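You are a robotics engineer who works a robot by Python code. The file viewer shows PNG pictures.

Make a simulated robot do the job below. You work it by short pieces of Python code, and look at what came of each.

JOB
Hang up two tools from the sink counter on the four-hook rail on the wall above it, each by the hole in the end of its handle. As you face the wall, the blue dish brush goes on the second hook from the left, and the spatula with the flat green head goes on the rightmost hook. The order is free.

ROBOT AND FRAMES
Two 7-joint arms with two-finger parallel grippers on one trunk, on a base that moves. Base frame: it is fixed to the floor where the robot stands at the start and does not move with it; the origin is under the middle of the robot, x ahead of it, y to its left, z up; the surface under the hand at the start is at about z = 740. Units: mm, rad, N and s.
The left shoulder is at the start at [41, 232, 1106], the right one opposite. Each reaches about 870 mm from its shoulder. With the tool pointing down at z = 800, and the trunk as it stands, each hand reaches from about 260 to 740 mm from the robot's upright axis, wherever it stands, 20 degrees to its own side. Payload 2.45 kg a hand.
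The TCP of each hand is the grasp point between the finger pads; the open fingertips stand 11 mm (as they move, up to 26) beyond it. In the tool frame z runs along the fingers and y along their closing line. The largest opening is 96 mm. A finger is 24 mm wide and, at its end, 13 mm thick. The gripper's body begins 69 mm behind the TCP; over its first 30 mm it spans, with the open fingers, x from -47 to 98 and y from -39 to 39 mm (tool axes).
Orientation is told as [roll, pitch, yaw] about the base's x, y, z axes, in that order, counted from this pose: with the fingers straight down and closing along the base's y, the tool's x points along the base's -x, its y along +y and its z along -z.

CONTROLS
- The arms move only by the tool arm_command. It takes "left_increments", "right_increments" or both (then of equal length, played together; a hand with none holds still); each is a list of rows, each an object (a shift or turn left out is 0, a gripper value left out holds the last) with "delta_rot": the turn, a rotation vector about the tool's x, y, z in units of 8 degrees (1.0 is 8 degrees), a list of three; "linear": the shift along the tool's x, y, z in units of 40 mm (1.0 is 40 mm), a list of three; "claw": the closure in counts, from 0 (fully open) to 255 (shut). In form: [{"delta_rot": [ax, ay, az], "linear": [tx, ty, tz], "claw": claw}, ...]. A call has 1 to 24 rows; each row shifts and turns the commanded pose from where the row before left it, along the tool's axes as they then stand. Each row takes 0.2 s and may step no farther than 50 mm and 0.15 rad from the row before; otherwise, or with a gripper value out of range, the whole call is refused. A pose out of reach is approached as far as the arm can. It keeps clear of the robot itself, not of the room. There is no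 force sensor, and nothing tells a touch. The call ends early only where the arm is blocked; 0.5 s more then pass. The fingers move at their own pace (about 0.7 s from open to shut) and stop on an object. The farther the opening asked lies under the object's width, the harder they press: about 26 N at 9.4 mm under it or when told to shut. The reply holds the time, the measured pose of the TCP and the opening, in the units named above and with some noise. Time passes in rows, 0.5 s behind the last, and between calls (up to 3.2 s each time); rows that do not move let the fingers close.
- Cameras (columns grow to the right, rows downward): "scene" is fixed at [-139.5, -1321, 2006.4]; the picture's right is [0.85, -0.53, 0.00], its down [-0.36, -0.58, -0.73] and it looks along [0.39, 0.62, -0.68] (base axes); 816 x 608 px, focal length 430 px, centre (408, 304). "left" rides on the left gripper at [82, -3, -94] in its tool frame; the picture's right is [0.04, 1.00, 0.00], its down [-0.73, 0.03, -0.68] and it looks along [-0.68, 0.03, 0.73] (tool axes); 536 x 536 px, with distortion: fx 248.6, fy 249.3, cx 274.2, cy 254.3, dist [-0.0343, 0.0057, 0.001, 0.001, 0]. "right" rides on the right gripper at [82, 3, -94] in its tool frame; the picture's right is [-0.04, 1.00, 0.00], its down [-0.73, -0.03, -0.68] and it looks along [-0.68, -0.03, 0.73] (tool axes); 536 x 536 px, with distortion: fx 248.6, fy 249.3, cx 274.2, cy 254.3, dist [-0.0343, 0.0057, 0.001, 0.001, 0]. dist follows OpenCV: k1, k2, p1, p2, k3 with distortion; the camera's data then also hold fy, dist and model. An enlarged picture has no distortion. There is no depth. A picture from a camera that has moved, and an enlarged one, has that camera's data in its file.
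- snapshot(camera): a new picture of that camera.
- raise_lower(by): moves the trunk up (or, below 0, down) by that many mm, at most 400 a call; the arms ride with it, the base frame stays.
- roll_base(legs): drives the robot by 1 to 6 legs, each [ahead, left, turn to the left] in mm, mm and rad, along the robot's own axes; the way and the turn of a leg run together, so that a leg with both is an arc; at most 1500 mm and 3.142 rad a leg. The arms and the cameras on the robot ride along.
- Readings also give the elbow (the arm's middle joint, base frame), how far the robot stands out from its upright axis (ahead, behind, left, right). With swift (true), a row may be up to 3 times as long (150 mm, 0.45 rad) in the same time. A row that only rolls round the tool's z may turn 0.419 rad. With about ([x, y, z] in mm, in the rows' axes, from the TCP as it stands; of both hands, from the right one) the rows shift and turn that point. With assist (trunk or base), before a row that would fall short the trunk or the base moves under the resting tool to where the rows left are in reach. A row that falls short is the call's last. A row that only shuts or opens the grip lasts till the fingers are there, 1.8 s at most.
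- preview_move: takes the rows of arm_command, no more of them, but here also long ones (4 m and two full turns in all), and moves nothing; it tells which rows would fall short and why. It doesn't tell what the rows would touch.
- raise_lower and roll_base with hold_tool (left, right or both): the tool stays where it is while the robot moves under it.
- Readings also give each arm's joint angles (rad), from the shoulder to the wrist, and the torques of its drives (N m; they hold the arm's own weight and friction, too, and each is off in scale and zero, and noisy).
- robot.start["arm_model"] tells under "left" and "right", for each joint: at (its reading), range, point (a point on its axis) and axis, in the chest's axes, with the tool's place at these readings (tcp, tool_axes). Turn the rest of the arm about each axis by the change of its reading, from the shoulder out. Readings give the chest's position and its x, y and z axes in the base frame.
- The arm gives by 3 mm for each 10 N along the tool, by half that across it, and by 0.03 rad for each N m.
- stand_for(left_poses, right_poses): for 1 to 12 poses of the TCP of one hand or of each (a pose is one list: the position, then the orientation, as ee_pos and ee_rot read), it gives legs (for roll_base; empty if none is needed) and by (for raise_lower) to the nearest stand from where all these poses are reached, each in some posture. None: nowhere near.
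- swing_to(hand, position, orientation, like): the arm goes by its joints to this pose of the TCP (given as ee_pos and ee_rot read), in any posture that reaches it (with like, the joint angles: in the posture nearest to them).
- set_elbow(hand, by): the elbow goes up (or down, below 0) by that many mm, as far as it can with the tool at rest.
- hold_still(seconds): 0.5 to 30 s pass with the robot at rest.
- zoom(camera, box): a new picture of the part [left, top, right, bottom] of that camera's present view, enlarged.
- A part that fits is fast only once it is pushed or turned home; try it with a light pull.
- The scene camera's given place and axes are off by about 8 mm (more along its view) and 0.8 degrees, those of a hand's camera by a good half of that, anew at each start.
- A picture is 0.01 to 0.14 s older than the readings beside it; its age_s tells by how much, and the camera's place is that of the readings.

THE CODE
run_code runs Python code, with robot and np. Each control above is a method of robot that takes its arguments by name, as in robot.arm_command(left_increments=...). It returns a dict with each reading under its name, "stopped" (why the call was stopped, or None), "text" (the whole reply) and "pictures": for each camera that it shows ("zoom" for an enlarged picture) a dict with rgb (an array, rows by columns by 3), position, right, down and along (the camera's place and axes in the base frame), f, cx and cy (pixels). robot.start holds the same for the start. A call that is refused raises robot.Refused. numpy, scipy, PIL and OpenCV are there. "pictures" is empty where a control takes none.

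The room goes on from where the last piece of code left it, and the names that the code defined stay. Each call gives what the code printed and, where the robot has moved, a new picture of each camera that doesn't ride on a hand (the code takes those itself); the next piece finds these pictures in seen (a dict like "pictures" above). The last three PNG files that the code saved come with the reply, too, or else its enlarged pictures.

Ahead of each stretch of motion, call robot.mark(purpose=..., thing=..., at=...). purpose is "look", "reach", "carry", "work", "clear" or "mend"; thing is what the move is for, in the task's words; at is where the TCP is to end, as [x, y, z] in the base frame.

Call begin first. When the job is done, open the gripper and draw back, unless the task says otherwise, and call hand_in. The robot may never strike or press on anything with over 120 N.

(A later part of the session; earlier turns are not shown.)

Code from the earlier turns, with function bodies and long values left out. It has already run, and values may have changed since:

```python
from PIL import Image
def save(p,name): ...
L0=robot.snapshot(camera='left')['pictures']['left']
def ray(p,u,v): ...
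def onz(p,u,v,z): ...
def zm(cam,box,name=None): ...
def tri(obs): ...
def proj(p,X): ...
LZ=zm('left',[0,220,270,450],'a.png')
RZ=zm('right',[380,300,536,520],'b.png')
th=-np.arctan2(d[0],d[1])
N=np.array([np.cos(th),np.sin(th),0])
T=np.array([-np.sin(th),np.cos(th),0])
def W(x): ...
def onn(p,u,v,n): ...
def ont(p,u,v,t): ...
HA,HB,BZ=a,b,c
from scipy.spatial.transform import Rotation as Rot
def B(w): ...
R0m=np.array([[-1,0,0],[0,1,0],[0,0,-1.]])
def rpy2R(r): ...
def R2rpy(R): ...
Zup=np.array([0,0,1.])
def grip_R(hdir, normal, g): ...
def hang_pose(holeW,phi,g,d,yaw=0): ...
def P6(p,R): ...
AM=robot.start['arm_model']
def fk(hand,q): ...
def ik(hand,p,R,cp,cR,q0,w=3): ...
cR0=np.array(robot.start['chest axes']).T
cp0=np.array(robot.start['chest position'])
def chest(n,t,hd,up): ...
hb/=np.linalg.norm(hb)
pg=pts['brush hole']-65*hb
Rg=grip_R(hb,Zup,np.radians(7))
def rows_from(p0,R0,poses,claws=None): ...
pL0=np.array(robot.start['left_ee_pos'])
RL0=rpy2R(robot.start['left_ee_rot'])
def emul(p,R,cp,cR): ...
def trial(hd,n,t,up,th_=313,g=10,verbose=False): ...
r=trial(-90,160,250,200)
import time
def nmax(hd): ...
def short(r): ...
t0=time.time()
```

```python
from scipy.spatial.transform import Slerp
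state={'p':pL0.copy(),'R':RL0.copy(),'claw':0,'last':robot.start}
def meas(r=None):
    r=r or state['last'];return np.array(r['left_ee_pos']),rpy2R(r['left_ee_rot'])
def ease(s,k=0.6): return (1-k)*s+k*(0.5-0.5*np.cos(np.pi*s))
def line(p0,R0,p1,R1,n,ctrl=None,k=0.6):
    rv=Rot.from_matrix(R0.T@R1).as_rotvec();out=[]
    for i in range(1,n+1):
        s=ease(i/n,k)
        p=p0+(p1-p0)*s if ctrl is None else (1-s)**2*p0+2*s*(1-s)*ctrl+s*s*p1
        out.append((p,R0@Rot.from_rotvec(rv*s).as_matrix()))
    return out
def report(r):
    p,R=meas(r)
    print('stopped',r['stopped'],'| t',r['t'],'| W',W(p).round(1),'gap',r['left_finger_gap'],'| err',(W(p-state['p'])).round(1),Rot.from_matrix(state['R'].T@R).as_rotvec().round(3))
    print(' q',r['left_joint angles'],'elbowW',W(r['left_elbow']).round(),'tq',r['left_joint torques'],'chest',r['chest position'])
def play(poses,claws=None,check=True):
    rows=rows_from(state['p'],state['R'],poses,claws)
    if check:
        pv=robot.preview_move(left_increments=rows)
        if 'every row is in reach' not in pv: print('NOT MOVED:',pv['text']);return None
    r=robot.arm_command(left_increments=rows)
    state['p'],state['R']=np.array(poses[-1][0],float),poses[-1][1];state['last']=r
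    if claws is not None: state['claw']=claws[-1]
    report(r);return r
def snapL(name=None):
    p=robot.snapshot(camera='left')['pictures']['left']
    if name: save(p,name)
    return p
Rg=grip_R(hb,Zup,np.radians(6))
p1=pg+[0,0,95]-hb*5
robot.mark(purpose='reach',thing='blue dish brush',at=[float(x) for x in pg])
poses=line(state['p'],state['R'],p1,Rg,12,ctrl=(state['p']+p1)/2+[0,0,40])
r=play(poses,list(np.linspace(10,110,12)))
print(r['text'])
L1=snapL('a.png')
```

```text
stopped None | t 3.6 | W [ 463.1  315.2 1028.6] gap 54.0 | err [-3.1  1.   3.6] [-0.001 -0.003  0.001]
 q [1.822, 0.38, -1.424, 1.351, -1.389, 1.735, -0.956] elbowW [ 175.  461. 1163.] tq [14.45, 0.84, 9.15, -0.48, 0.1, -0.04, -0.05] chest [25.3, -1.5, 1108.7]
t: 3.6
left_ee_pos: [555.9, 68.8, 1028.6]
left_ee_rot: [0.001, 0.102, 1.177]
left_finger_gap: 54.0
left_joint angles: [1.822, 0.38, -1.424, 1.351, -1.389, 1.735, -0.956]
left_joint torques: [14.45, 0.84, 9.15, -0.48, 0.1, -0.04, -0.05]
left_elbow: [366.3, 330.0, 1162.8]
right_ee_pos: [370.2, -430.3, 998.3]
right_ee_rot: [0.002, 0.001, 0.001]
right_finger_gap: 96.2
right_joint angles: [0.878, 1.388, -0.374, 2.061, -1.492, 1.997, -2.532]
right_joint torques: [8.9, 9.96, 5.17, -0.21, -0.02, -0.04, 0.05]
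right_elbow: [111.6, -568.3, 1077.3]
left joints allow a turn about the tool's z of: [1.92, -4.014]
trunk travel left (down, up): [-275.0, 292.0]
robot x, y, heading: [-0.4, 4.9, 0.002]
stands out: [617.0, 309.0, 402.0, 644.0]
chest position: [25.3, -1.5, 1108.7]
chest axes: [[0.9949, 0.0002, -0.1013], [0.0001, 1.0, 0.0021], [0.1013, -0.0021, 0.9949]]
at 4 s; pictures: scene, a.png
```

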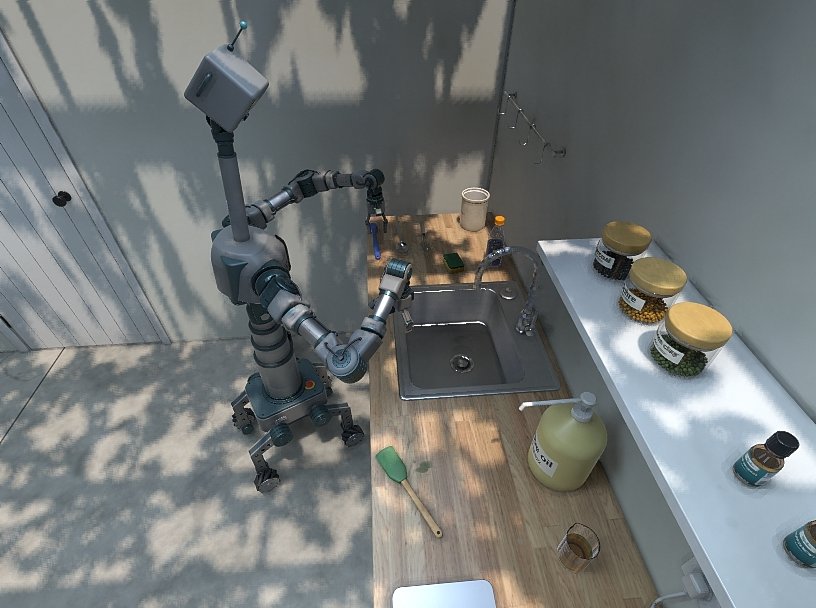

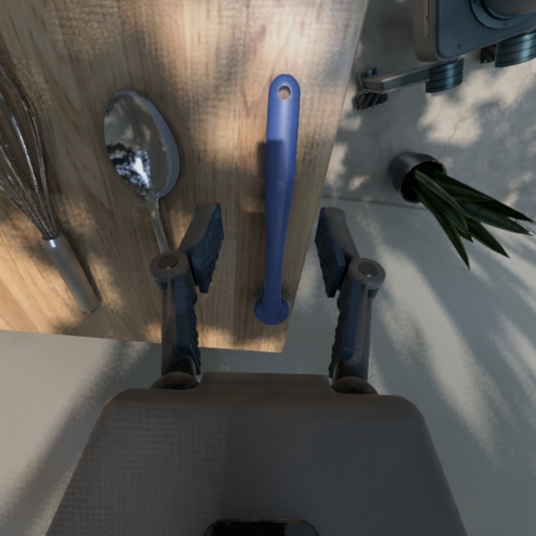

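```python
s=robot.snapshot(camera='left');print(s['text']);L1b=s['pictures']['left']
print(L1['position'],L1b['position'])
A1=zm('left',[235,55,335,155],'a.png');A2=zm('left',[20,200,320,370],'b.png');A3=zm('left',[340,0,536,290],'c.png')
for p in (A1,A2,A3): print({k:v for k,v in p.items() if k!='rgb'})
print('plant',W(onz(L1,412,178,100)).round(),W(onz(L1,400,178,0)).round(),W(onz(L1,425,178,200)).round())
print('hole',[W(x).round(1) if i==0 else x for i,x in enumerate(tri([(L1,284.5,92.5),(BZ,322,500)]))])
print('corner',tri([(L1,284,352),(BZ,181,25)]),tri([(L1,284,352),(LZ,493,254)]))
print('whisk neck',tri([(L1,53,238),(LZ,163,347)]),tri([(L1,53,238),(RZ,505,206)]))
```

```text
taken
[ 531.1    0.5 1129.5] [ 531.1    0.5 1129.5]
{'position': array([ 531.1,    0.5, 1129.5]), 'right': array([-0.938,  0.347,  0.002]), 'down': array([0.279, 0.75 , 0.601]), 'along': array([ 0.207,  0.564, -0.799]), 'f': 1280.7, 'cx': 212.0, 'cy': 1049.2, 'age_s': 0.09}
{'position': array([ 531.1,    0.5, 1129.5]), 'right': array([-0.938,  0.347,  0.002]), 'down': array([0.279, 0.75 , 0.601]), 'along': array([ 0.207,  0.564, -0.799]), 'f': 429.2, 'cx': 456.4, 'cy': 213.4, 'age_s': 0.09}
{'position': array([ 531.1,    0.5, 1129.5]), 'right': array([-0.938,  0.347,  0.002]), 'down': array([0.279, 0.75 , 0.601]), 'along': array([ 0.207,  0.564, -0.799]), 'f': 438.7, 'cx': 12.7, 'cy': 471.6, 'age_s': 0.09}
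plant [-156.  538.  100.] [-161.  574.    0.] [-145.  503.  200.]
hole [array([466.8, 255.6, 906.4]), [4.3, 4.3]]
corner (array([618.463, 272.669, 944.981]), [7.5, 7.5]) (array([640.146, 340.998, 909.507]), [0.2, 0.2])
whisk neck (array([777.65 ,  46.118, 929.516]), [1.3, 1.3]) (array([772.473,  46.066, 934.009]), [1.1, 1.1])
at 4 s; pictures: a.png, b.png, c.png
```

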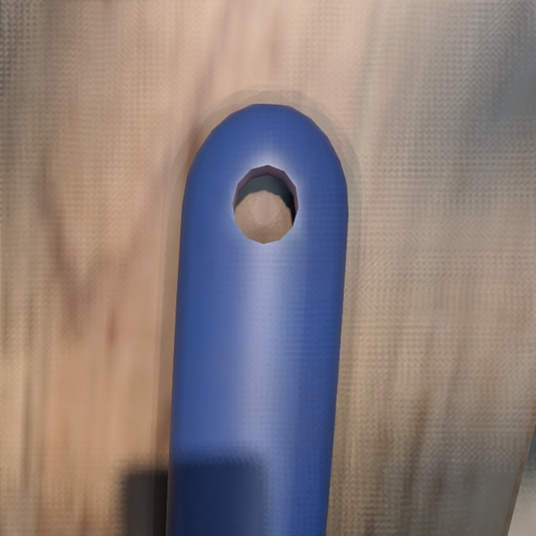

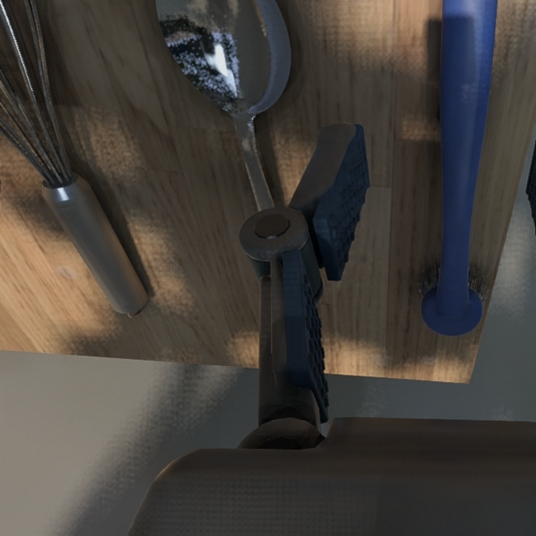

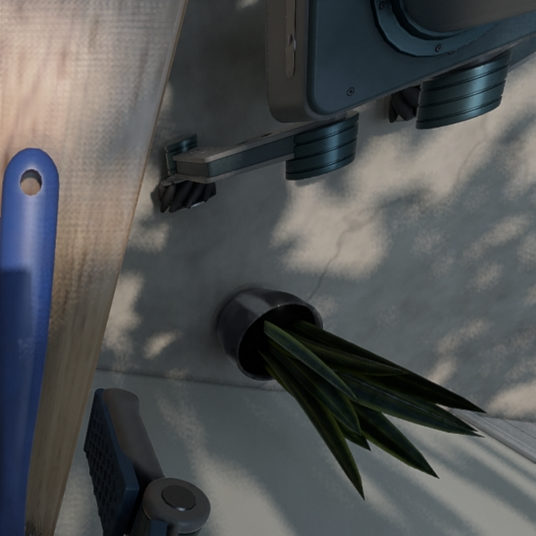

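```python
holeB=onz(A1,265.5,203,920);headB=onz(A2,452,311,955)
print(W(holeB).round(1),W(headB).round(1))
hb=holeB-headB;hb[2]=0;hb/=np.linalg.norm(hb);sb=np.cross(Zup,hb)
def onplane(p,u,v,p0,nrm):
    o,d=ray(p,u,v);return o+d*((p0-o)@nrm)/(d@nrm)
for u,v in [(0,175),(50,195),(100,216),(150,238),(200,255),(230,262)]:
    x=onplane(LZ,u,v,holeB,sb);print(round((holeB-x)@hb,1),x[2].round(1))
for u,v in [(320,520),(310,420),(297,330),(278,220),(265,135)]:
    x=onplane(BZ,u,v,holeB,sb);print('scene',round((holeB-x)@hb,1),x[2].round(1))
F1=zm('left',[185,185,365,305],'a.png');print({k:v for k,v in F1.items() if k!='rgb'})
Image.fromarray(L0['rgb'][195:335,120:420].astype(np.uint8)).resize((1200,560),Image.BICUBIC).save('b.png')
Image.fromarray(L0['rgb'][260:400,0:200].astype(np.uint8)).resize((1000,700),Image.BICUBIC).save('c.png')
```

```text
[463.  254.7 920. ] [449.9 447.8 955. ]
51.4 919.1
78.5 924.4
106.8 930.4
136.2 937.2
164.9 941.3
181.9 941.8
scene -113.1 981.7
scene -91.6 1006.3
scene -50.3 1013.4
scene 20.4 1010.2
scene 67.4 1014.4
{'position': array([ 531.1,    0.5, 1129.5]), 'right': array([-0.938,  0.347,  0.002]), 'down': array([0.279, 0.75 , 0.601]), 'along': array([ 0.207,  0.564, -0.799]), 'f': 734.8, 'cx': 265.9, 'cy': 295.8, 'age_s': 0.09}
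at 4 s; pictures: a.png, b.png, c.png
```

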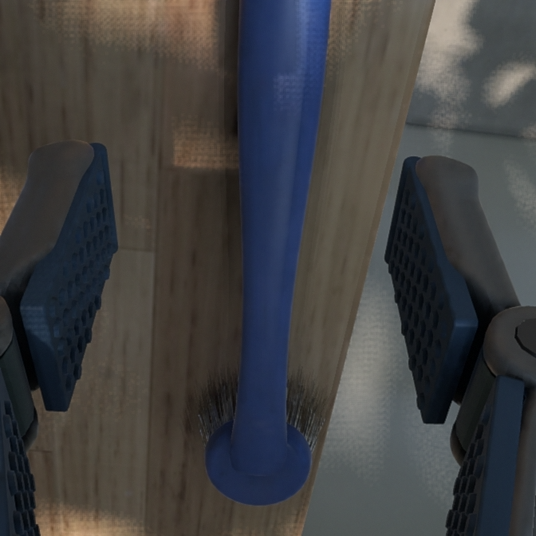

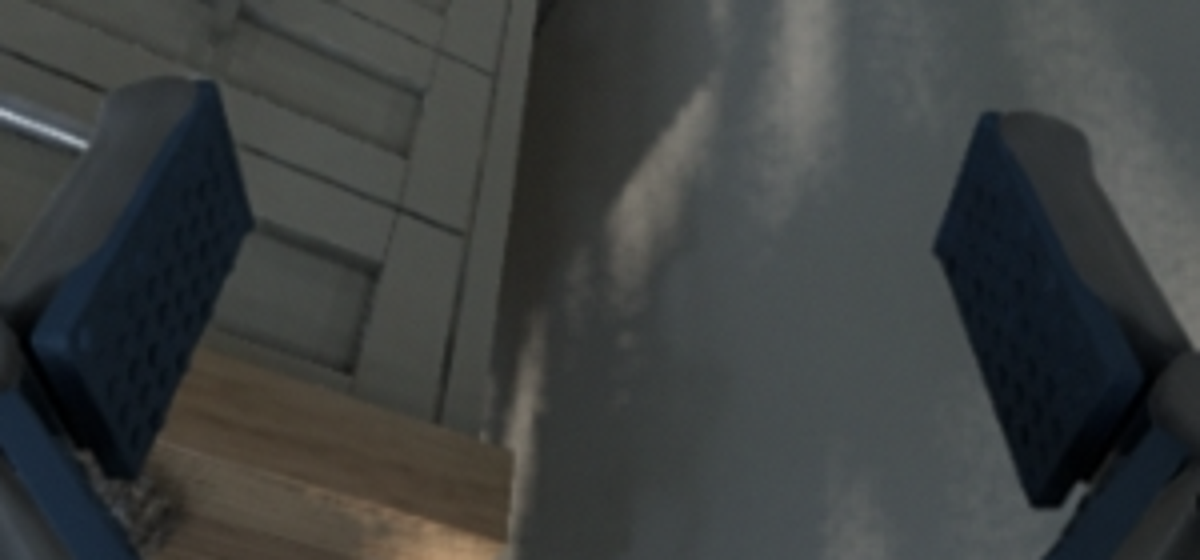

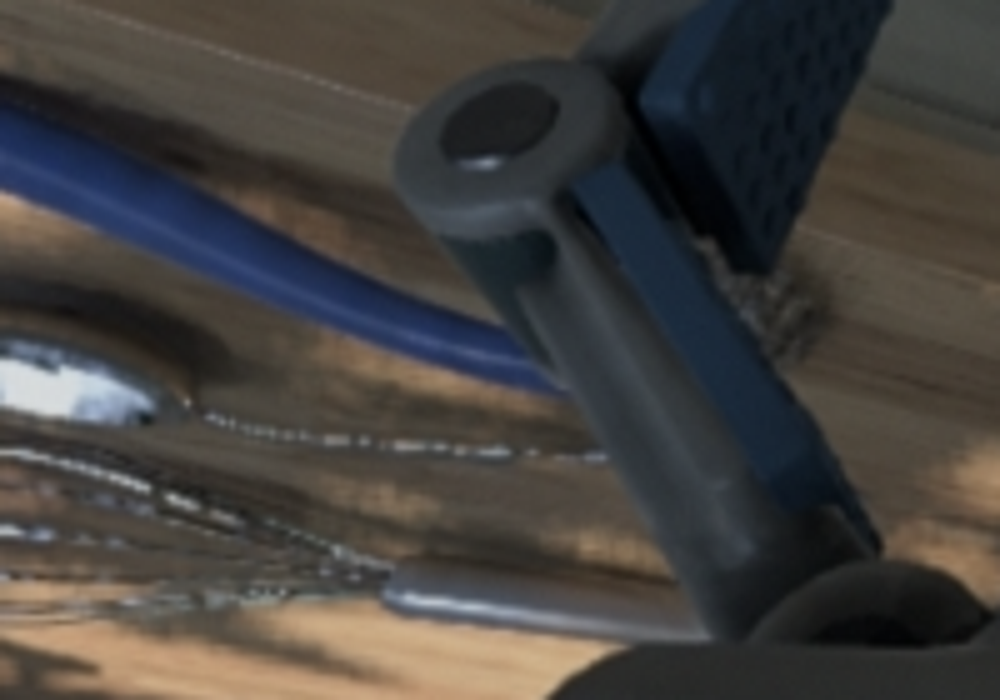

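```python
def tool_ray(p,u,v,pose):
    o,d=ray(p,u,v);return pose[1].T@(o-pose[0]),pose[1].T@d
def pair(p,a,b,gap,pose):
    o,d1=tool_ray(p,*a,pose);_,d2=tool_ray(p,*b,pose)
    A=np.column_stack([-d1,d2]);s=np.linalg.lstsq(A,np.array([0,gap,0.]),rcond=None)[0]
    return (o+d1*s[0]).round(1),(o+d2*s[1]).round(1)
pose0=(pL0,RL0);pose1=meas()
print(tool_ray(L0,0,0,pose0)[0],tool_ray(F1,0,0,pose1)[0])
print('open near',pair(L0,(173.6,215.5),(365.5,223.5),96.1,pose0),'far',pair(L0,(183,251),(353.5,257.5),96.1,pose0))
print('54 near',pair(F1,(106,146),(405,159),54,pose1),'far',pair(F1,(118,248),(386,259),54,pose1))
print('54 base far',pair(F1,(66,410),(423,422),54,pose1))
```

```text
[ 82.383  -1.743 -93.055] [ 82.485  -3.212 -92.988]
open near (array([ 11.2, -49. ,   9.6]), array([10.6, 47.1,  9.1])) far (array([-12.3, -49.2,   9.4]), array([-12.9,  46.9,   8.8]))
54 near (array([ 11.6, -29.5,  22. ]), array([11.3, 24.5, 21.8])) far (array([-11.6, -29.5,  21.6]), array([-11.9,  24.5,  21.3]))
54 base far (array([ -6.2, -30. , -23.6]), array([ -6.5,  24. , -23.9]))
at 4 s; pictures: none, as the robot has not moved
```

```python
def camM(p): return np.column_stack([p['right'],p['down'],p['along']])
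# tool pose from the camera's data
Rct=Rot.from_matrix([RL0.T@camM(L0),pose1[1].T@camM(L1)]).mean().as_matrix()
oc=np.array([82.,-3,-94])
def toolpose(p):
    U,_,Vt=np.linalg.svd(camM(p)@Rct.T);R=U@Vt
    return np.array(p['position'])-R@oc,R
print(Rct,toolpose(L0)[0],pL0,toolpose(L1)[0],pose1[0])
def sync():
    p=snapL();state['p'],state['R']=toolpose(p);return p
sync()
pgB=holeB-66*hb+2.3*state['R'][:,1];pgB[2]=937
RgB=grip_R(hb,Zup,np.radians(2))
print(W(pgB))
robot.mark(purpose='reach',thing='blue dish brush',at=[float(x) for x in pgB])
r=play(line(state['p'],state['R'],pgB,RgB,6,ctrl=pgB+[0,0,45]),[110,115,120,125,130,135])
L2=snapL('a.png');print(W(toolpose(L2)[0]))
A4=zm('left',[225,30,345,150],'b.png')
SB=zm('scene',[345,200,425,270],'c.png')
```

```text
[[ 0.039 -0.733 -0.679]
 [ 0.999  0.031  0.025]
 [ 0.002 -0.68   0.733]] [407.036 368.843 996.869] [407.3 367.5 997.7] [ 555.897   68.021 1027.544] [ 555.9   68.8 1028.6]
[456.265 320.383 937.   ]
stopped None | t 5.0 | W [456.6 320.4 937.4] gap 45.2 | err [ 0.3 -0.   0.4] [ 0.002  0.005 -0.005]
 q [1.719, 0.421, -1.529, 1.466, -1.504, 1.607, -0.925] elbowW [ 168.  475. 1129.] tq [14.47, 1.41, 9.58, 0.19, -0.08, -0.12, 0.01] chest [25.5, -1.5, 1108.4]
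[455.604 321.072 936.224]
at 5 s; pictures: scene, a.png, b.png, c.png
```

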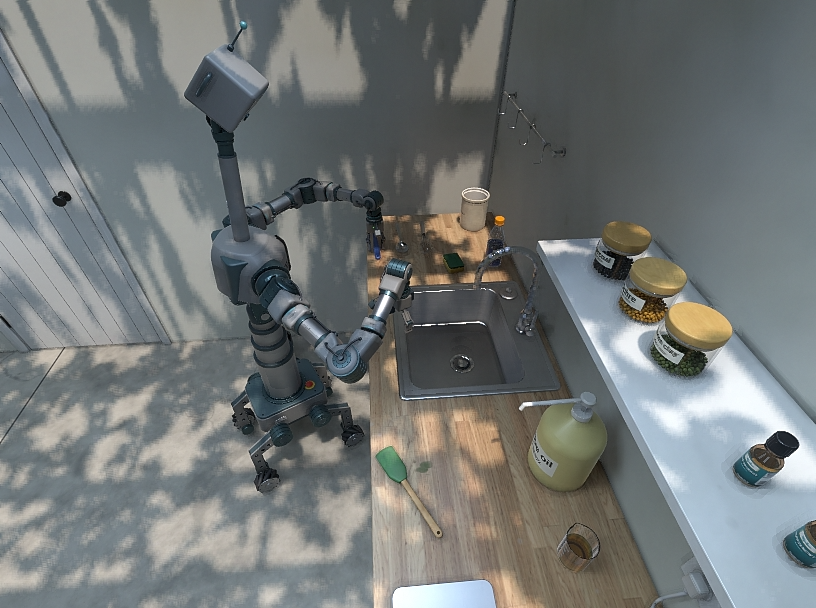

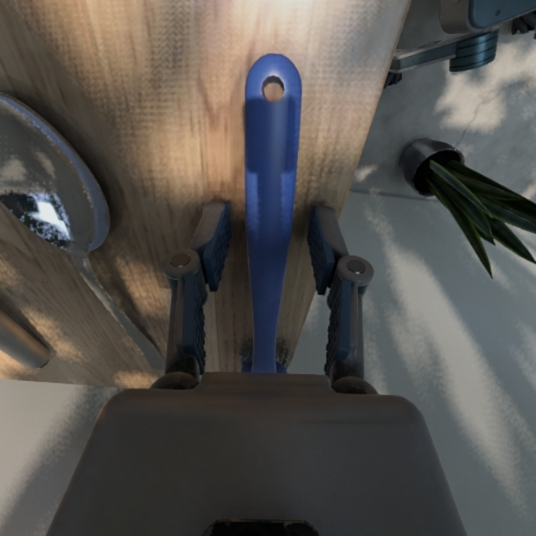

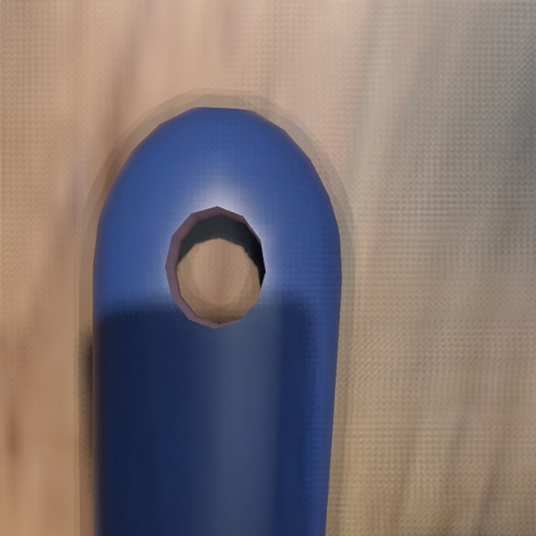

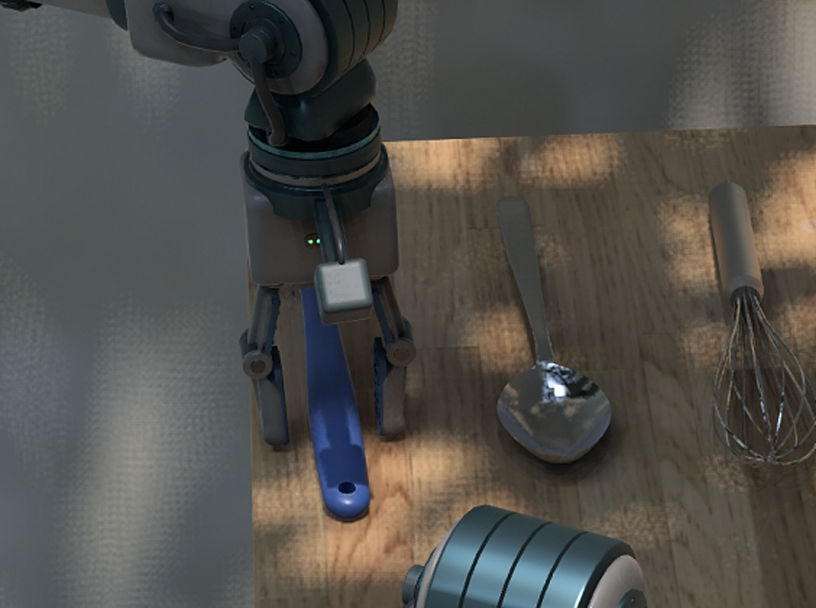

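```python
import cv2
def ortho(p,z,c,size=(160,160),res=0.5):
    nn,tt=np.meshgrid(np.arange(-size[0]/2,size[0]/2,res)+c[0],np.arange(-size[1]/2,size[1]/2,res)+c[1])
    X=nn[...,None]*N+tt[...,None]*T+np.array([0,0,z])
    d=X-np.array(p['position']);a=d@p['along'];x=d@p['right']/a;y=d@p['down']/a
    if p.get('dist') is not None:
        k1,k2,p1,p2,k3=p['dist'];r2=x*x+y*y;s=1+k1*r2+k2*r2*r2
        x,y=x*s+2*p1*x*y+p2*(r2+2*x*x),y*s+p1*(r2+2*y*y)+2*p2*x*y
    return cv2.remap(np.asarray(p['rgb']).astype(np.uint8),(p['f']*x+p['cx']).astype(np.float32),(p.get('fy',p['f'])*y+p['cy']).astype(np.float32),cv2.INTER_CUBIC)
def hp(im):
    g=np.log(cv2.cvtColor(im,cv2.COLOR_RGB2GRAY).astype(np.float32)+10)
    return cv2.GaussianBlur(g,(0,0),1.2)-cv2.GaussianBlur(g,(0,0),6)
def sweep(pa,pb,c,size,zs):
    out=[]
    for z in zs:
        a=hp(ortho(pa,z,c,size));b=hp(ortho(pb,z,c,size));out.append(np.corrcoef(a.ravel(),b.ravel())[0,1])
    i=int(np.argmax(out));return zs[i],round(out[i],2)
zs=np.arange(890,925,0.5)
for c,s in [((520,260),(50,40)),((530,270),(30,50)),((560,250),(50,20)),((600,540),(60,50)),((630,500),(40,60))]:
    print(c,sweep(L1,L2,c,s,zs))
save({'rgb':np.hstack([ortho(L1,905,(540,400),(260,400),0.6),ortho(L2,905,(540,400),(260,400),0.6)])},'a.png')
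print('hole', tri([(A1,265.5,203),(A4,215.5,267)]))
print('depth by width: ', )
def width(p,u1,u2,v): 
    o,a=ray(p,u1,v);o,b=ray(p,u2,v);return np.arccos(a@b)
w1=width(A1,183,347,203);w2=width(A4,93,341,267);print(w1,w2,w2/w1)
dz=L1['position'][2]-L2['position'][2];D2=dz/(w2/w1-1);print(D2,L2['position'][2]-D2,w2*D2,width(A4,165,266,267)*D2,width(A4,177,262,275)*D2)
```

```text
(520, 260) (np.float64(905.5), np.float64(0.67))
(530, 270) (np.float64(906.0), np.float64(0.6))
(560, 250) (np.float64(894.0), np.float64(0.12))
(600, 540) (np.float64(901.5), np.float64(0.24))
(630, 500) (np.float64(903.0), np.float64(0.8))
hole (array([528.409,  13.832, 941.068]), [0.3, 0.3])
depth by width: 
0.10661790246187025 0.19334903306466514 1.8134762417954389
118.01205132692822 915.4879486730717 22.817516014039203 9.316743397746384 7.869590386775172
at 5 s; pictures: a.png
```

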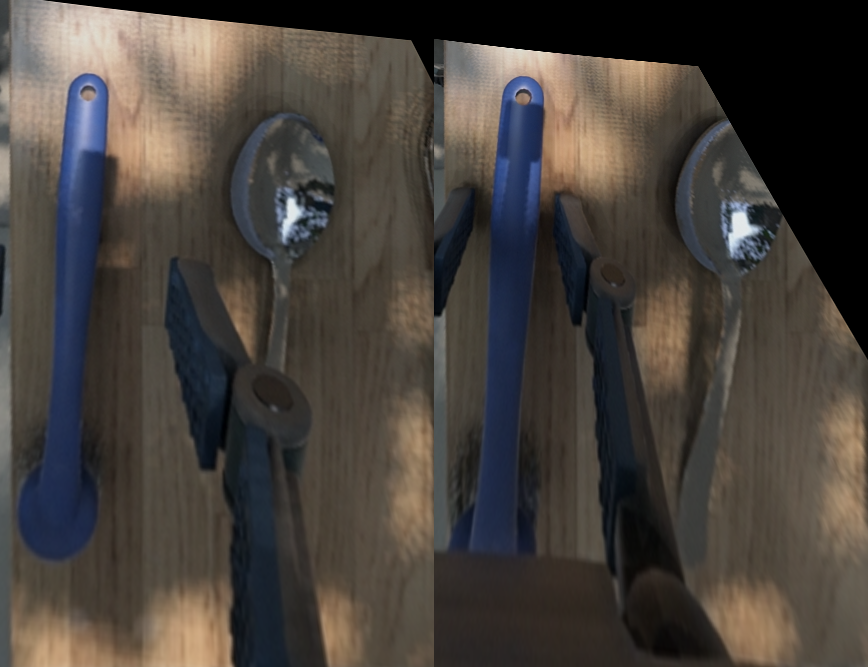

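```python
sync()
p=state['p']+[0,0,-2.0]
robot.mark(purpose='reach',thing='blue dish brush',at=[float(x) for x in p])
r=play([(p,state['R']),(p,state['R'])],[165,255])
L3=snapL('a.png');print(W(toolpose(L3)[0]))
A5=zm('left',[250,62,300,112],'b.png')
```

```text
stopped None | t 5.7 | W [456.7 320.2 937.1] gap 24.8 | err [ 1.1 -0.9  2.9] [ 0.001 -0.001 -0.004]
 q [1.717, 0.419, -1.529, 1.464, -1.506, 1.607, -0.925] elbowW [ 167.  468. 1124.] tq [13.13, -0.55, 7.89, -0.23, -0.03, -0.11, -0.06] chest [24.8, -1.5, 1108.5]
[455.594 320.794 935.856]
at 6 s; pictures: scene, a.png, b.png
```

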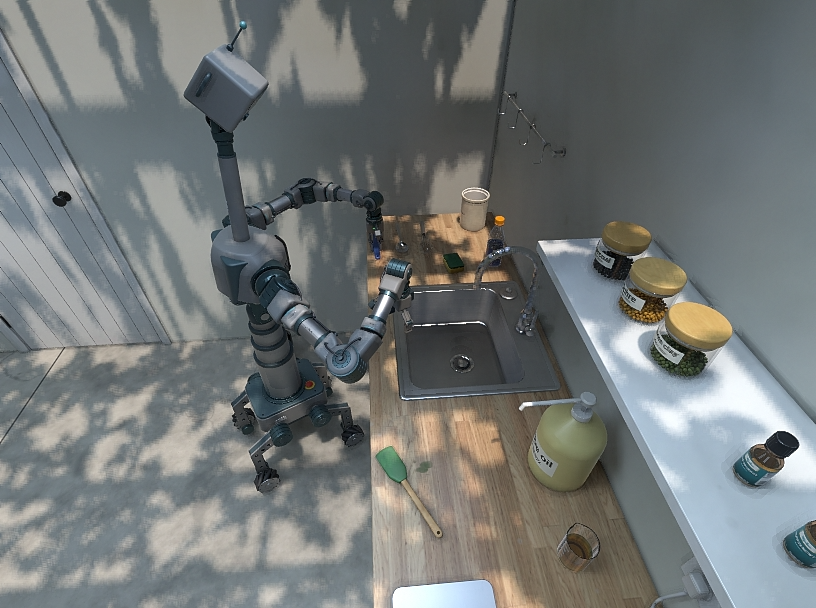

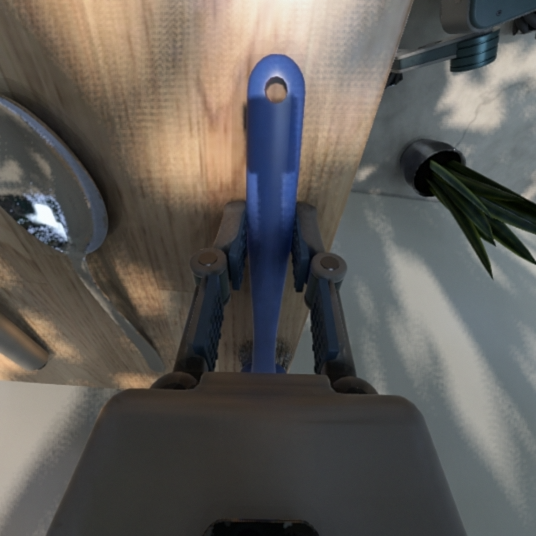

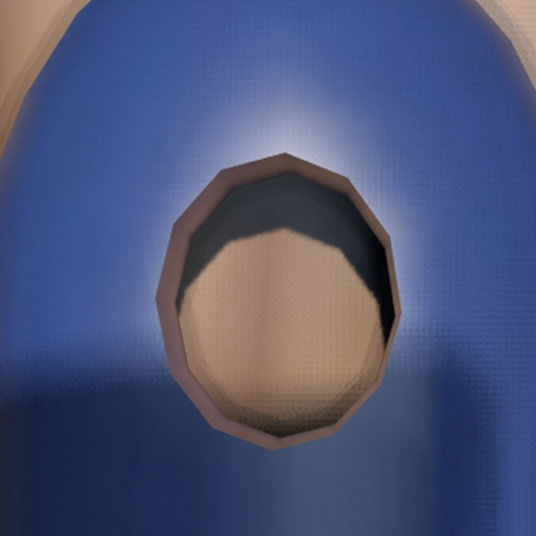

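```python
robot.mark(purpose='carry',thing='blue dish brush',at=[float(x) for x in state['p']+[0,0,287]])
r=robot.raise_lower(by=287);state['last']=r;print(r['text'])
L4=sync();save(L4,'a.png')
A6=zm('left',[250,62,300,112],'b.png')
SB=zm('scene',[335,130,435,230],'c.png')
```

```text
t: 9.8
left_ee_pos: [553.5, 75.7, 1219.6]
left_ee_rot: [-0.007, 0.035, 1.16]
left_finger_gap: 24.8
left_joint angles: [1.573, 0.379, -1.466, 1.365, -1.567, 1.648, -0.995]
left_joint torques: [15.57, 1.02, 9.75, 0.68, 0.03, 0.05, 0.02]
left_elbow: [351.3, 331.9, 1399.2]
right_ee_pos: [368.7, -430.4, 1283.5]
right_ee_rot: [0.0, -0.003, 0.0]
right_finger_gap: 96.2
right_joint angles: [0.927, 1.344, -0.52, 2.002, -1.525, 2.005, -2.548]
right_joint torques: [11.03, 7.93, 5.22, -0.41, 0.1, 0.01, 0.06]
right_elbow: [110.5, -564.5, 1360.4]
trunk travel left (down, up): [-562.0, 5.0]
robot x, y, heading: [-0.4, 4.9, 0.002]
stands out: [607.0, 309.0, 400.0, 641.0]
chest position: [5.2, -2.3, 1392.6]
chest axes: [[1.0, 0.0, -0.0032], [0.0, 1.0, 0.0021], [0.0032, -0.0021, 1.0]]
at 10 s; pictures: scene, a.png, b.png, c.png
```

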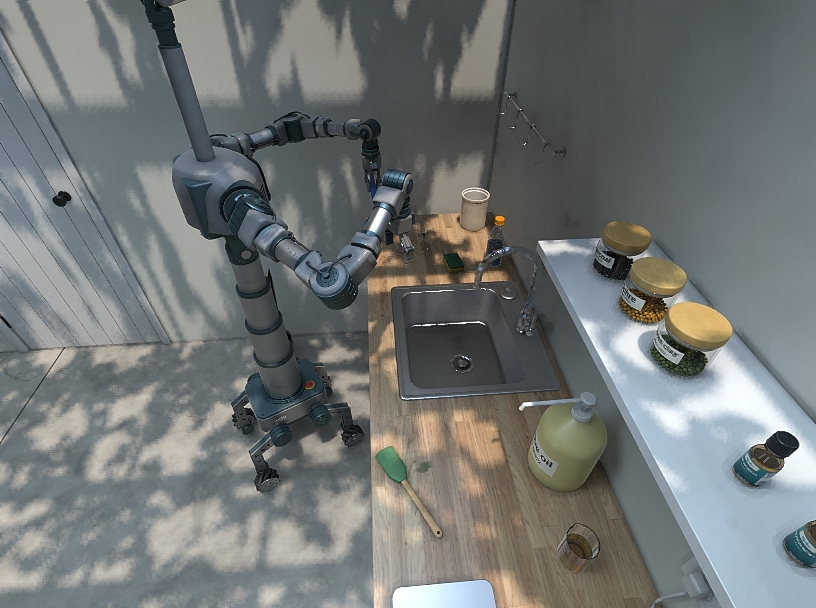

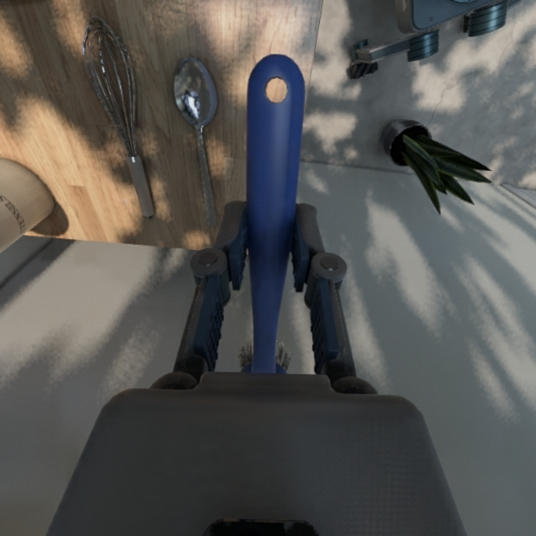

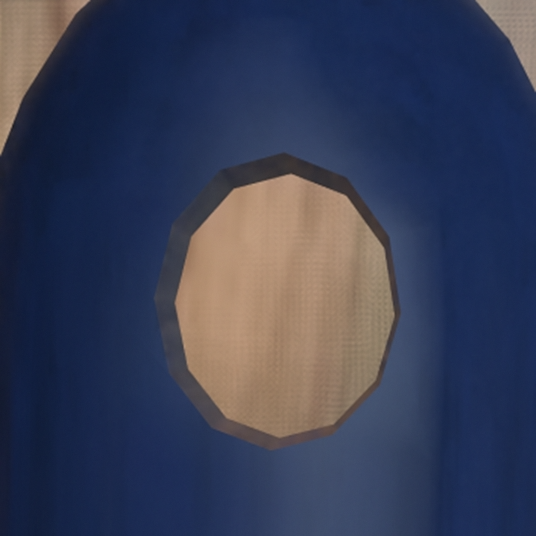

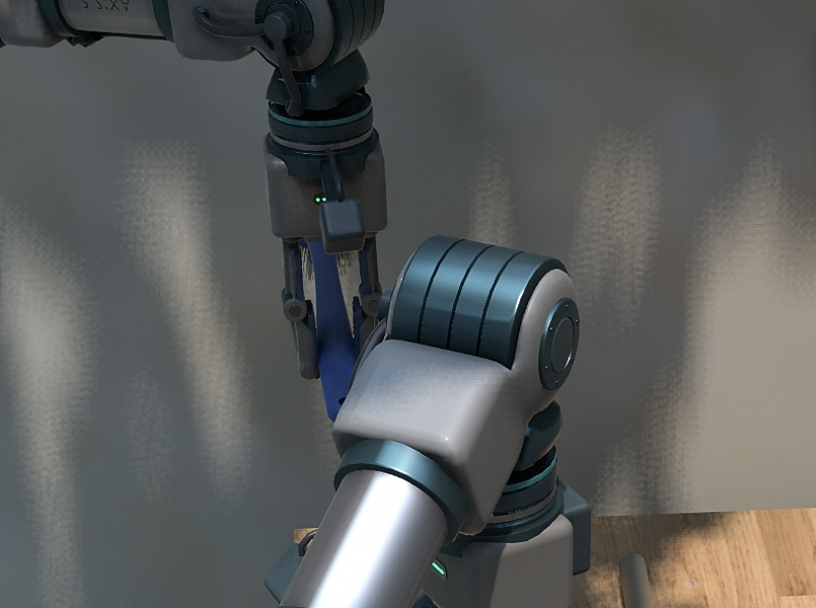

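```python
def ortho_t(p,t,c,size=(90,100),res=0.125,grid=True):
    nn,zz=np.meshgrid(np.arange(-size[0]/2,size[0]/2,res)+c[0],c[1]-np.arange(-size[1]/2,size[1]/2,res))
    X=nn[...,None]*N+t*T+zz[...,None]*Zup
    d=X-np.array(p['position']);a=d@p['along'];x=d@p['right']/a;y=d@p['down']/a
    im=cv2.remap(np.asarray(p['rgb']).astype(np.uint8),(p['f']*x+p['cx']).astype(np.float32),(p['f']*y+p['cy']).astype(np.float32),cv2.INTER_CUBIC)
    lo,hi=np.percentile(im,[0.2,99.5]);im=np.clip((im.astype(float)-lo)/(hi-lo)*255,0,255).astype(np.uint8)
    if grid:
        for n in range(int(np.ceil(nn.min()/10))*10,int(nn.max())+1,10):
            u=int(round((n-nn[0,0])/res));cv2.putText(im,str(n),(u-14,12),0,0.4,(255,255,0),1)
            for z in range(int(np.ceil(zz.min()/10))*10,int(zz.max())+1,10):
                v=int(round((zz[0,0]-z)/res));cv2.circle(im,(u,v),1,(255,0,0),-1);cv2.putText(im,str(z),(0,v+4),0,0.4,(255,255,0),1)
    return im
save({'rgb':np.hstack([ortho_t(HB,313,(990,1445),(70,90)),ortho_t(HA,18,(990,1445),(70,90))])},'a.png')
tp=toolpose(L4)
o,dtop=tool_ray(A6,278,301,tp);_,dbot=tool_ray(A6,285.5,305,tp)
holeTop=o+dtop*115.3;holeBot=o+dbot*128.8
axB=holeTop-holeBot;print(holeTop,holeBot,axB/np.linalg.norm(axB),'dia',width(A6,155,401,301)*115.3,width(A6,175,396,305)*128.8)
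```

```text
[63.998 -1.916 19.881] [61.765 -1.468 33.191] [ 0.165 -0.033 -0.986] dia 9.263099960775635 9.303498766137075
at 10 s; pictures: a.png
```

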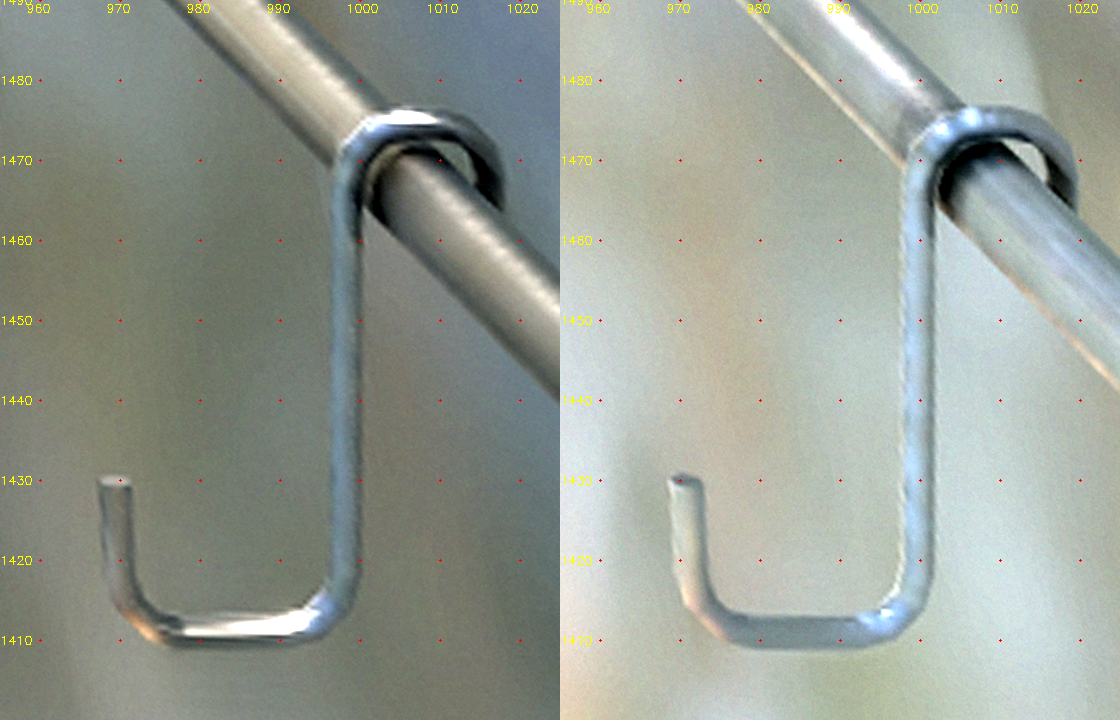

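```python
def wire_pts():
    # relative to the tip's top centre, (n,z)
    P=[np.array([0.6*s,-13*s]) for s in np.linspace(0,1,40)]
    c=np.array([6.6,-13]);P+=[c+6*np.array([-np.cos(a),-np.sin(a)]) for a in np.linspace(0,np.pi/2,30)]
    P+=[np.array([x,-19]) for x in np.linspace(6.6,23,40)]
    c=np.array([23,-13]);P+=[c+6*np.array([np.sin(a),-np.cos(a)]) for a in np.linspace(0,np.pi/2,30)]
    P+=[np.array([29,z]) for z in np.linspace(-13,40,60)]
    return np.array(P)
WP=wire_pts()
def clearance(c,phi,D,t,end,rw=1.75):
    h=np.array([np.cos(phi),np.sin(phi)]);nr=np.array([-h[1],h[0]])
    a=(WP-c)@h;b=(WP-c)@nr
    def sd(a0,a1):
        dx=np.maximum(a0-a,a-a1);dy=np.abs(b)-t/2
        return (np.hypot(np.maximum(dx,0),np.maximum(dy,0))+np.minimum(np.maximum(dx,dy),0)).min()
    return sd(D/2,end)-rw,sd(-200,-D/2)-rw
for phi in (3,10,15,20,30,45,60,70,75,80,85,90):
    best=[]
    for n in np.arange(-2,16,0.25):
        for z in np.arange(-23,-5,0.25):
            c=np.array([n,z])
            if np.linalg.norm(WP[:110]-c,axis=1).min()<3.5: best.append((min(clearance(c,np.radians(phi),9.3,13.5,11.5)),n,z))
    best=np.array(best);m=best[:,0].max();ok=best[best[:,0]>0]
    print(phi,round(m,2),best[best[:,0]>m-0.1][:,1:].mean(0).round(1),'free n',ok[:,1].min(),ok[:,1].max(),'z',ok[:,2].min(),ok[:,2].max())
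```

```text
3 2.86 [ 0.2 -6.1] free n -2.0 3.25 z -10.75 -5.25
10 2.11 [ 0.4 -7.8] free n -2.0 3.0 z -11.25 -5.25
15 1.65 [ 0.8 -9.8] free n -1.5 3.0 z -11.75 -5.25
20 1.25 [  1.1 -10.8] free n -1.0 3.0 z -12.5 -5.25
30 0.69 [  2.1 -12.8] free n 1.25 3.25 z -13.5 -10.0
45 0.33 [  4.1 -15.4] free n 3.75 4.75 z -15.75 -14.75
60 0.63 [  6.4 -17.1] free n 5.75 8.5 z -17.75 -16.25
70 1.07 [  8.5 -18.2] free n 7.0 15.75 z -19.25 -16.5
75 1.5 [  9.5 -18.5] free n 7.75 15.75 z -20.0 -16.75
80 1.91 [ 10.5 -18.8] free n 8.25 15.75 z -20.5 -16.5
85 2.3 [ 13.2 -19. ] free n 8.75 15.75 z -21.25 -16.5
90 2.9 [ 14.4 -19. ] free n 9.25 15.75 z -21.75 -16.25
at 10 s; pictures: none, as the robot has not moved
```

```python
def obj_frame(center,normal,hdir):
    nr=normal/np.linalg.norm(normal);h=hdir-nr*(hdir@nr);h/=np.linalg.norm(h)
    return np.array(center,float),np.column_stack([h,np.cross(nr,h),nr])
OB=obj_frame((holeTop+holeBot)/2,axB,np.array([1,0.0,0.17]))
print(OB)
def tool_for(O,holeW,phi,yaw=0,roll=0):
    phi=np.radians(phi);yaw=np.radians(yaw)
    n=N*np.cos(yaw)+T*np.sin(yaw)
    h=n*np.cos(phi)+Zup*np.sin(phi); nr=-n*np.sin(phi)+Zup*np.cos(phi)
    Rw=np.column_stack([h,np.cross(nr,h),nr])@Rot.from_euler('x',np.radians(roll)).as_matrix();R=Rw@O[1].T
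    return B(holeW)-R@O[0],R
def hole_now(O,pose=None):
    p,R=pose or (state['p'],state['R']);c=p+R@O[0];Rw=R@O[1]
    return W(c).round(1),'phi %.1f yaw %.1f roll %.1f'%(np.degrees(np.arctan2(-Rw[:,2]@N,Rw[2,2])),np.degrees(np.arcsin(-Rw[:,1]@N)),np.degrees(np.arcsin(Rw[2,1])))
def basepose():
    x,y,h=state['last']['robot x, y, heading'];return np.array([x,y,0.]),Rot.from_euler('z',h).as_matrix()
def emul2(p,R,n,t,hd):
    bp,bR=basepose();Rz=Rot.from_euler('z',th+np.radians(hd)).as_matrix()
    return bp+bR@Rz.T@(p-B([n,t,0])),bR@Rz.T@R
def hangseq(O,tip):
    tip=np.array(tip,float)
    L=[((-60,-50,60),25),((0,0,18),5),((0.5,0,-6),5),((2,0,-12),20),((4,0,-15.5),45),((7.5,0,-17.5),70),((13,0,-19.5),85),((-70,0,-19.5),85)]
    return [tool_for(O,tip+d,ph) for d,ph in L]
def trial2(seq,n,t,hd):
    return robot.preview_move(left_increments=rows_from(state['p'],state['R'],[emul2(p,R,n,t,hd) for p,R in seq]))
seq=hangseq(OB,[969,313,1430])
for hd in (-50,-57,-64,-71,-78):
    print(hd,round(nmax(hd)))
    for t in (-100,-50,0,50,100):
        print('    ',t,short(trial2(seq,nmax(hd),t,hd)))
```

```text
(array([62.882, -1.692, 26.536]), array([[ 0.986, -0.006,  0.165],
       [-0.   , -0.999, -0.033],
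       [ 0.165,  0.033, -0.986]]))
-50 54
     -100 row 2, 3, 4 (row 2: joint 5 at its end 
     -50 row 2, 3 (row 2: the arm is stretched
     0 row 2, 3 (row 2: the arm is stretched
     50 row 2, 3, 7, 8 (row 2: the arm is stretched
     100 row 2, 7, 8 (row 2: the arm is stretched
-57 66
     -100 row 2, 3, 4 (row 2: the arm is stretched
     -50 row 2, 3 (row 2: the arm is stretched
     0 row 2 (row 2: the arm is stretched
     50 OK
     100 row 7, 8 (row 7: joint 5 at its end 
-64 83
     -100 row 2, 3 (row 2: the arm is stretched
     -50 row 2 (row 2: the arm is stretched
     0 row 8 (row 8: joint 2, 5 at its end 
     50 row 8 (row 8: joint 2, 5 at its end 
     100 row 7, 8 (row 7: joint 5 at its end 
-71 104
     -100 row 1, 2, 3, 4, 5, 6, 7, 8 (row 1: joint 3, 6 at its end 
     -50 row 1, 2, 3, 4, 5, 6, 7, 8 (row 1: joint 3, 6 at its end 
     0 row 1, 2, 3, 4, 5, 6, 7, 8 (row 1: joint 3, 6 at its end 
     50 row 1, 2, 3, 4, 5, 6, 7, 8 (row 1: joint 3, 6 at its end 
     100 row 1, 2, 3, 4, 5, 6, 7, 8 (row 1: joint 3, 6 at its end 
-78 131
     -100 row 1, 2, 3, 4, 5, 6, 7, 8 (row 1: joint 1, 3, 6 at its end 
     -50 row 1, 2, 3, 4, 5, 6, 7, 8 (row 1: joint 1, 3, 6 at its end 
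     0 row 1, 2, 3, 4, 5, 6, 7, 8 (row 1: joint 1, 3, 6 at its end 
     50 row 1, 2, 3, 4, 5, 6, 7, 8 (row 1: joint 3, 6 at its end 
     100 row 1, 2, 3, 4, 5, 6, 7, 8 (row 1: joint 3, 6 at its end
at 10 s; pictures: scene
```

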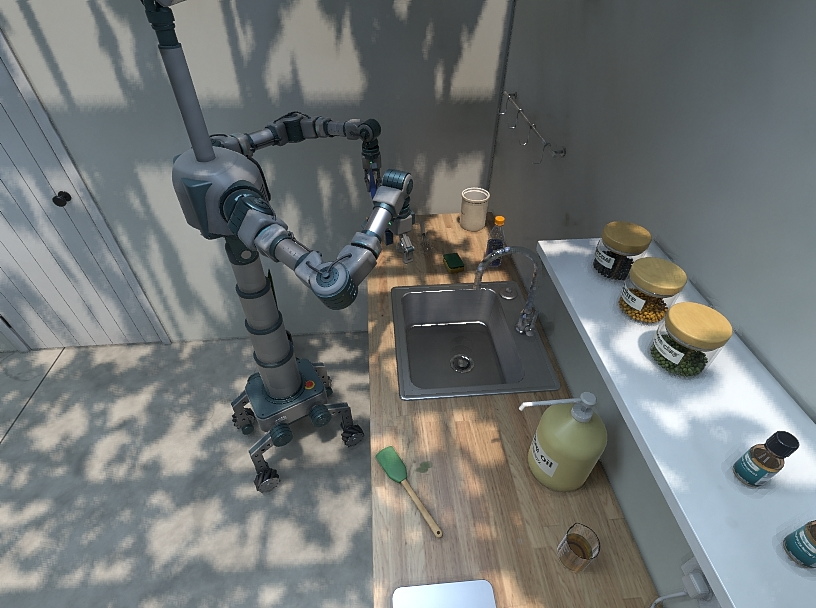

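```python
def axes_at(q):
    m=AM['left'];R=np.eye(3);p=np.zeros(3);ax=[];pt=[]
    for i in range(7):
        a=np.array(m['axis'][i]);a=a/np.linalg.norm(a);c=np.array(m['point'][i])
        ax.append(R@a);pt.append(R@c+p)
        Ri=Rot.from_rotvec(a*(q[i]-m['at'][i])).as_matrix();p=R@(c-Ri@c)+p;R=R@Ri
    return np.array(ax),np.array(pt),R@np.array(m['tcp'])+p,R@np.array(m['tool_axes']).T
a0,p0_,t0_,R0_=axes_at(np.zeros(7));print(a0.round(2));print(p0_.round(1));print(t0_.round(1));print(R0_.round(2))
```

```text
[[ 0. -1.  0.]
 [ 1.  0.  0.]
 [-0.  0.  1.]
 [-0. -1.  0.]
 [-0.  0.  1.]
 [ 0. -1.  0.]
 [-0.  0.  1.]]
[[  16.3  161.8    0.9]
 [  16.3  232.7    0.9]
 [  16.7  232.7 -102.1]
 [  47.9  232.6 -342.3]
 [  17.8  232.6 -443.7]
 [  18.5  232.5 -659.2]
 [  18.7  232.5 -714.2]]
[  19.2  232.5 -865.8]
[[-1. -0.  0.]
 [-0.  1. -0.]
 [-0. -0. -1.]]
at 10 s; pictures: none, as the robot has not moved
```

```python
S_=np.array([16.3,232.7,0.9]);E0=np.array([31.5,0,-343.2]);F0=np.array([-29.5,0,-316.9]);LW=206.6
RG=np.array(AM['left']['range'])
def Ry(a): return np.array([[np.cos(a),0,np.sin(a)],[0,1,0],[-np.sin(a),0,np.cos(a)]])
q4s=np.linspace(0.19,2.51,200);d4=np.array([np.linalg.norm(E0+Ry(-a)@F0) for a in q4s])
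PS=np.radians(np.arange(-100,181,5.))
def ik_all(p,R,cp,cR):
    pc=cR.T@(p-cp);Rc=cR.T@R;w=pc-LW*Rc[:,2]-S_;d=np.linalg.norm(w)
    if d>d4[0]: return None,d
    q4=np.interp(-d,-d4,q4s);w0=E0+Ry(-q4)@F0;u0=w0/np.linalg.norm(w0);e0=E0-u0*(E0@u0);e0/=np.linalg.norm(e0)
    M0=np.column_stack([u0,e0,np.cross(u0,e0)])
    u=w/d;dn=-Zup-u*(-u[2]);dn/=np.linalg.norm(dn);lf=np.cross(dn,u)
    if lf@np.cross(Zup,u)<0: lf=-lf
    e=np.cos(PS)[:,None]*dn+np.sin(PS)[:,None]*lf   # 0 down, 90 left(out), 180 up
    M=np.stack([np.tile(u,(len(PS),1)),e,np.cross(u,e)],2);Rs=M@M0.T
    a=Rot.from_matrix(Rs).as_euler('YXZ');q1,q2,q3=-a[:,0],a[:,1],a[:,2]
    wrap=lambda x,c:(x-c+np.pi)%(2*np.pi)-np.pi+c
    QA=np.stack([wrap(q1,0.9),q2,q3],1);QB=np.stack([wrap(q1+np.pi,0.9),wrap(np.pi-q2,1),wrap(q3+np.pi,0)],1)
    Rw=np.transpose(Rs@Ry(-q4),(0,2,1))@Rc@R0m.T
    b=Rot.from_matrix(Rw).as_euler('ZYZ');q5,q6,q7=wrap(b[:,0]+np.pi,0),b[:,1],wrap(b[:,2]+np.pi,0)
    return [np.column_stack([Q,np.full(len(PS),q4),q5,q6,q7]) for Q in (QA,QB)],d
cp,cR=np.array(state['last']['chest position']),np.array(state['last']['chest axes']).T
Qs,d=ik_all(state['p'],state['R'],cp,cR);qq=np.array(state['last']['left_joint angles'])
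i=np.argmin(np.abs(Qs[0]-qq).sum(1));print(np.degrees(PS[i]),Qs[0][i],qq)
def chest2(n,t,hd,z=1392):
    Rz=Rot.from_euler('z',th+np.radians(hd)).as_matrix();return B([n,t,0])+Rz@np.array([5,0,z]),Rz
def marg(Q): return np.minimum(Q-RG[:,0],RG[:,1]-Q).min(1)
def hangseq(O,tip,last=82):
    tip=np.array(tip,float)
    L=[((-1,0,17),10),((0.5,0,-7),10),((2,0,-12.8),30),((4,0,-15.5),45),((6.4,0,-17),60),((8.5,0,-18.2),70),((12,0,-19),last)]
    return [tool_for(O,tip+d,ph) for d,ph in L]
def ranges(mask):
    s=np.degrees(PS[mask]).round().astype(int)
    if len(s)==0: return '-'
    br=np.where(np.diff(s)>5)[0];st=np.r_[s[0],s[br+1]];en=np.r_[s[br],s[-1]]
    return ','.join(f'{a}..{b}' for a,b in zip(st,en))
def nmax(hd):
    a=np.radians(abs(hd));return 415-(278*np.cos(a)+220*np.sin(a))
seq=hangseq(OB,[969,313,1430])
for hd in (-50,-60,-70,-80):
  for t in (-50,25,100,175):
    cp,cR=chest2(nmax(hd),t,hd);out=[]
    for p,R in [seq[i] for i in (0,3,5,6)]:
        Qs,d=ik_all(p,R,cp,cR)
        out.append(f'd{d:.0f} '+('X' if Qs is None else ranges(marg(Qs[0])>0.08)+' | '+ranges(marg(Qs[1])>0.08)))
    print(hd,round(nmax(hd)),t,' ;; '.join(out))
```

```text
85.0 [ 1.567  0.371 -1.463  1.34  -1.572  1.648 -1.011] [ 1.573  0.379 -1.466  1.365 -1.567  1.648 -0.995]
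-50 68 -50 d662 -100..-30,20..80,160..180 | -100..-80,20..180 ;; d545 -100..-55,5..55 | 35..180 ;; d526 -15..70,180..180 | 35..95,135..145,170..180 ;; d540 -55..50,175..180 | 40..50,95..140,175..180
-50 68 25 d641 -100..-40,35..75,160..180 | -100..-90,40..180 ;; d519 -100..-45,15..60,180..180 | 45..165 ;; d499 20..70,180..180 | 45..80,180..180 ;; d514 -35..10 | 115..150
-50 68 100 d629 -100..-50,50..85,170..180 | 55..170 ;; d503 -100..-35,25..65,175..180 | 55..155 ;; d482 - | - ;; d498 - | -
-50 68 175 d625 -100..-50,55..95,180..180 | 60..155 ;; d498 -100..-30,35..75,170..180 | 75..155 ;; d477 - | - ;; d493 - | -
-60 85 -50 d643 -100..-45 | -100..-85,30..180 ;; d528 -100..-55,0..45 | 15..180 ;; d509 -25..60 | 15..95,125..140,165..180 ;; d522 -60..60 | 20..60,90..135,170..180
-60 85 25 d617 -100..-60 | -100..-85,50..180 ;; d496 -100..-50,10..50 | 25..145 ;; d475 -5..65 | 25..85,150..150,180..180 ;; d490 -50..35 | 25..35,105..150,180..180
-60 85 100 d599 -100..-65 | 60..160 ;; d473 -100..-40,20..55 | 35..145 ;; d452 - | - ;; d467 - | -
-60 85 175 d591 -100..-65,180..180 | 65..155 ;; d462 -100..-30,30..60 | 45..145 ;; d440 - | - ;; d456 - | -
-70 113 -50 d626 -100..-65 | 45..180 ;; d514 -100..-60,-5..40 | -100..-100,-5..55 ;; d495 -35..50 | 0..15,160..180 ;; d508 -60..60 | 5..5,170..180
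-70 113 25 d595 -100..-70 | -100..-75,60..130 ;; d475 -100..-55,0..45 | 5..65 ;; d454 -20..55 | 10..10,175..180 ;; d468 -55..50 | 125..145,180..180
-70 113 100 d571 -100..-70 | -100..-90,65..125 ;; d445 -100..-45,10..50 | 15..90 ;; d423 10..60 | - ;; d438 -40..15 | 115..155
-70 113 175 d557 -100..-70 | 70..130 ;; d427 -100..-35,20..55 | 25..115 ;; d404 - | - ;; d420 - | -
-80 150 -50 d614 - | 50..65 ;; d505 -100..-60,-5..30 | -100..-90,-10..15 ;; d487 -40..50 | -20..-5 ;; d499 -65..55 | 175..180
-80 150 25 d576 -100..-75 | 60..65 ;; d459 -100..-55,-5..35 | -100..-100,-5..20 ;; d439 -30..50 | - ;; d452 -60..55 | 175..180
-80 150 100 d546 -100..-75 | -100..-85,65..75 ;; d421 -100..-50,0..40 | 0..25 ;; d399 -15..55 | - ;; d414 -55..40 | -
-80 150 175 d526 -100..-75 | -100..-90,70..90 ;; d394 -100..-45,15..45 | 15..45 ;; d371 - | - ;; d386 - | -
at 10 s; pictures: none, as the robot has not moved
```

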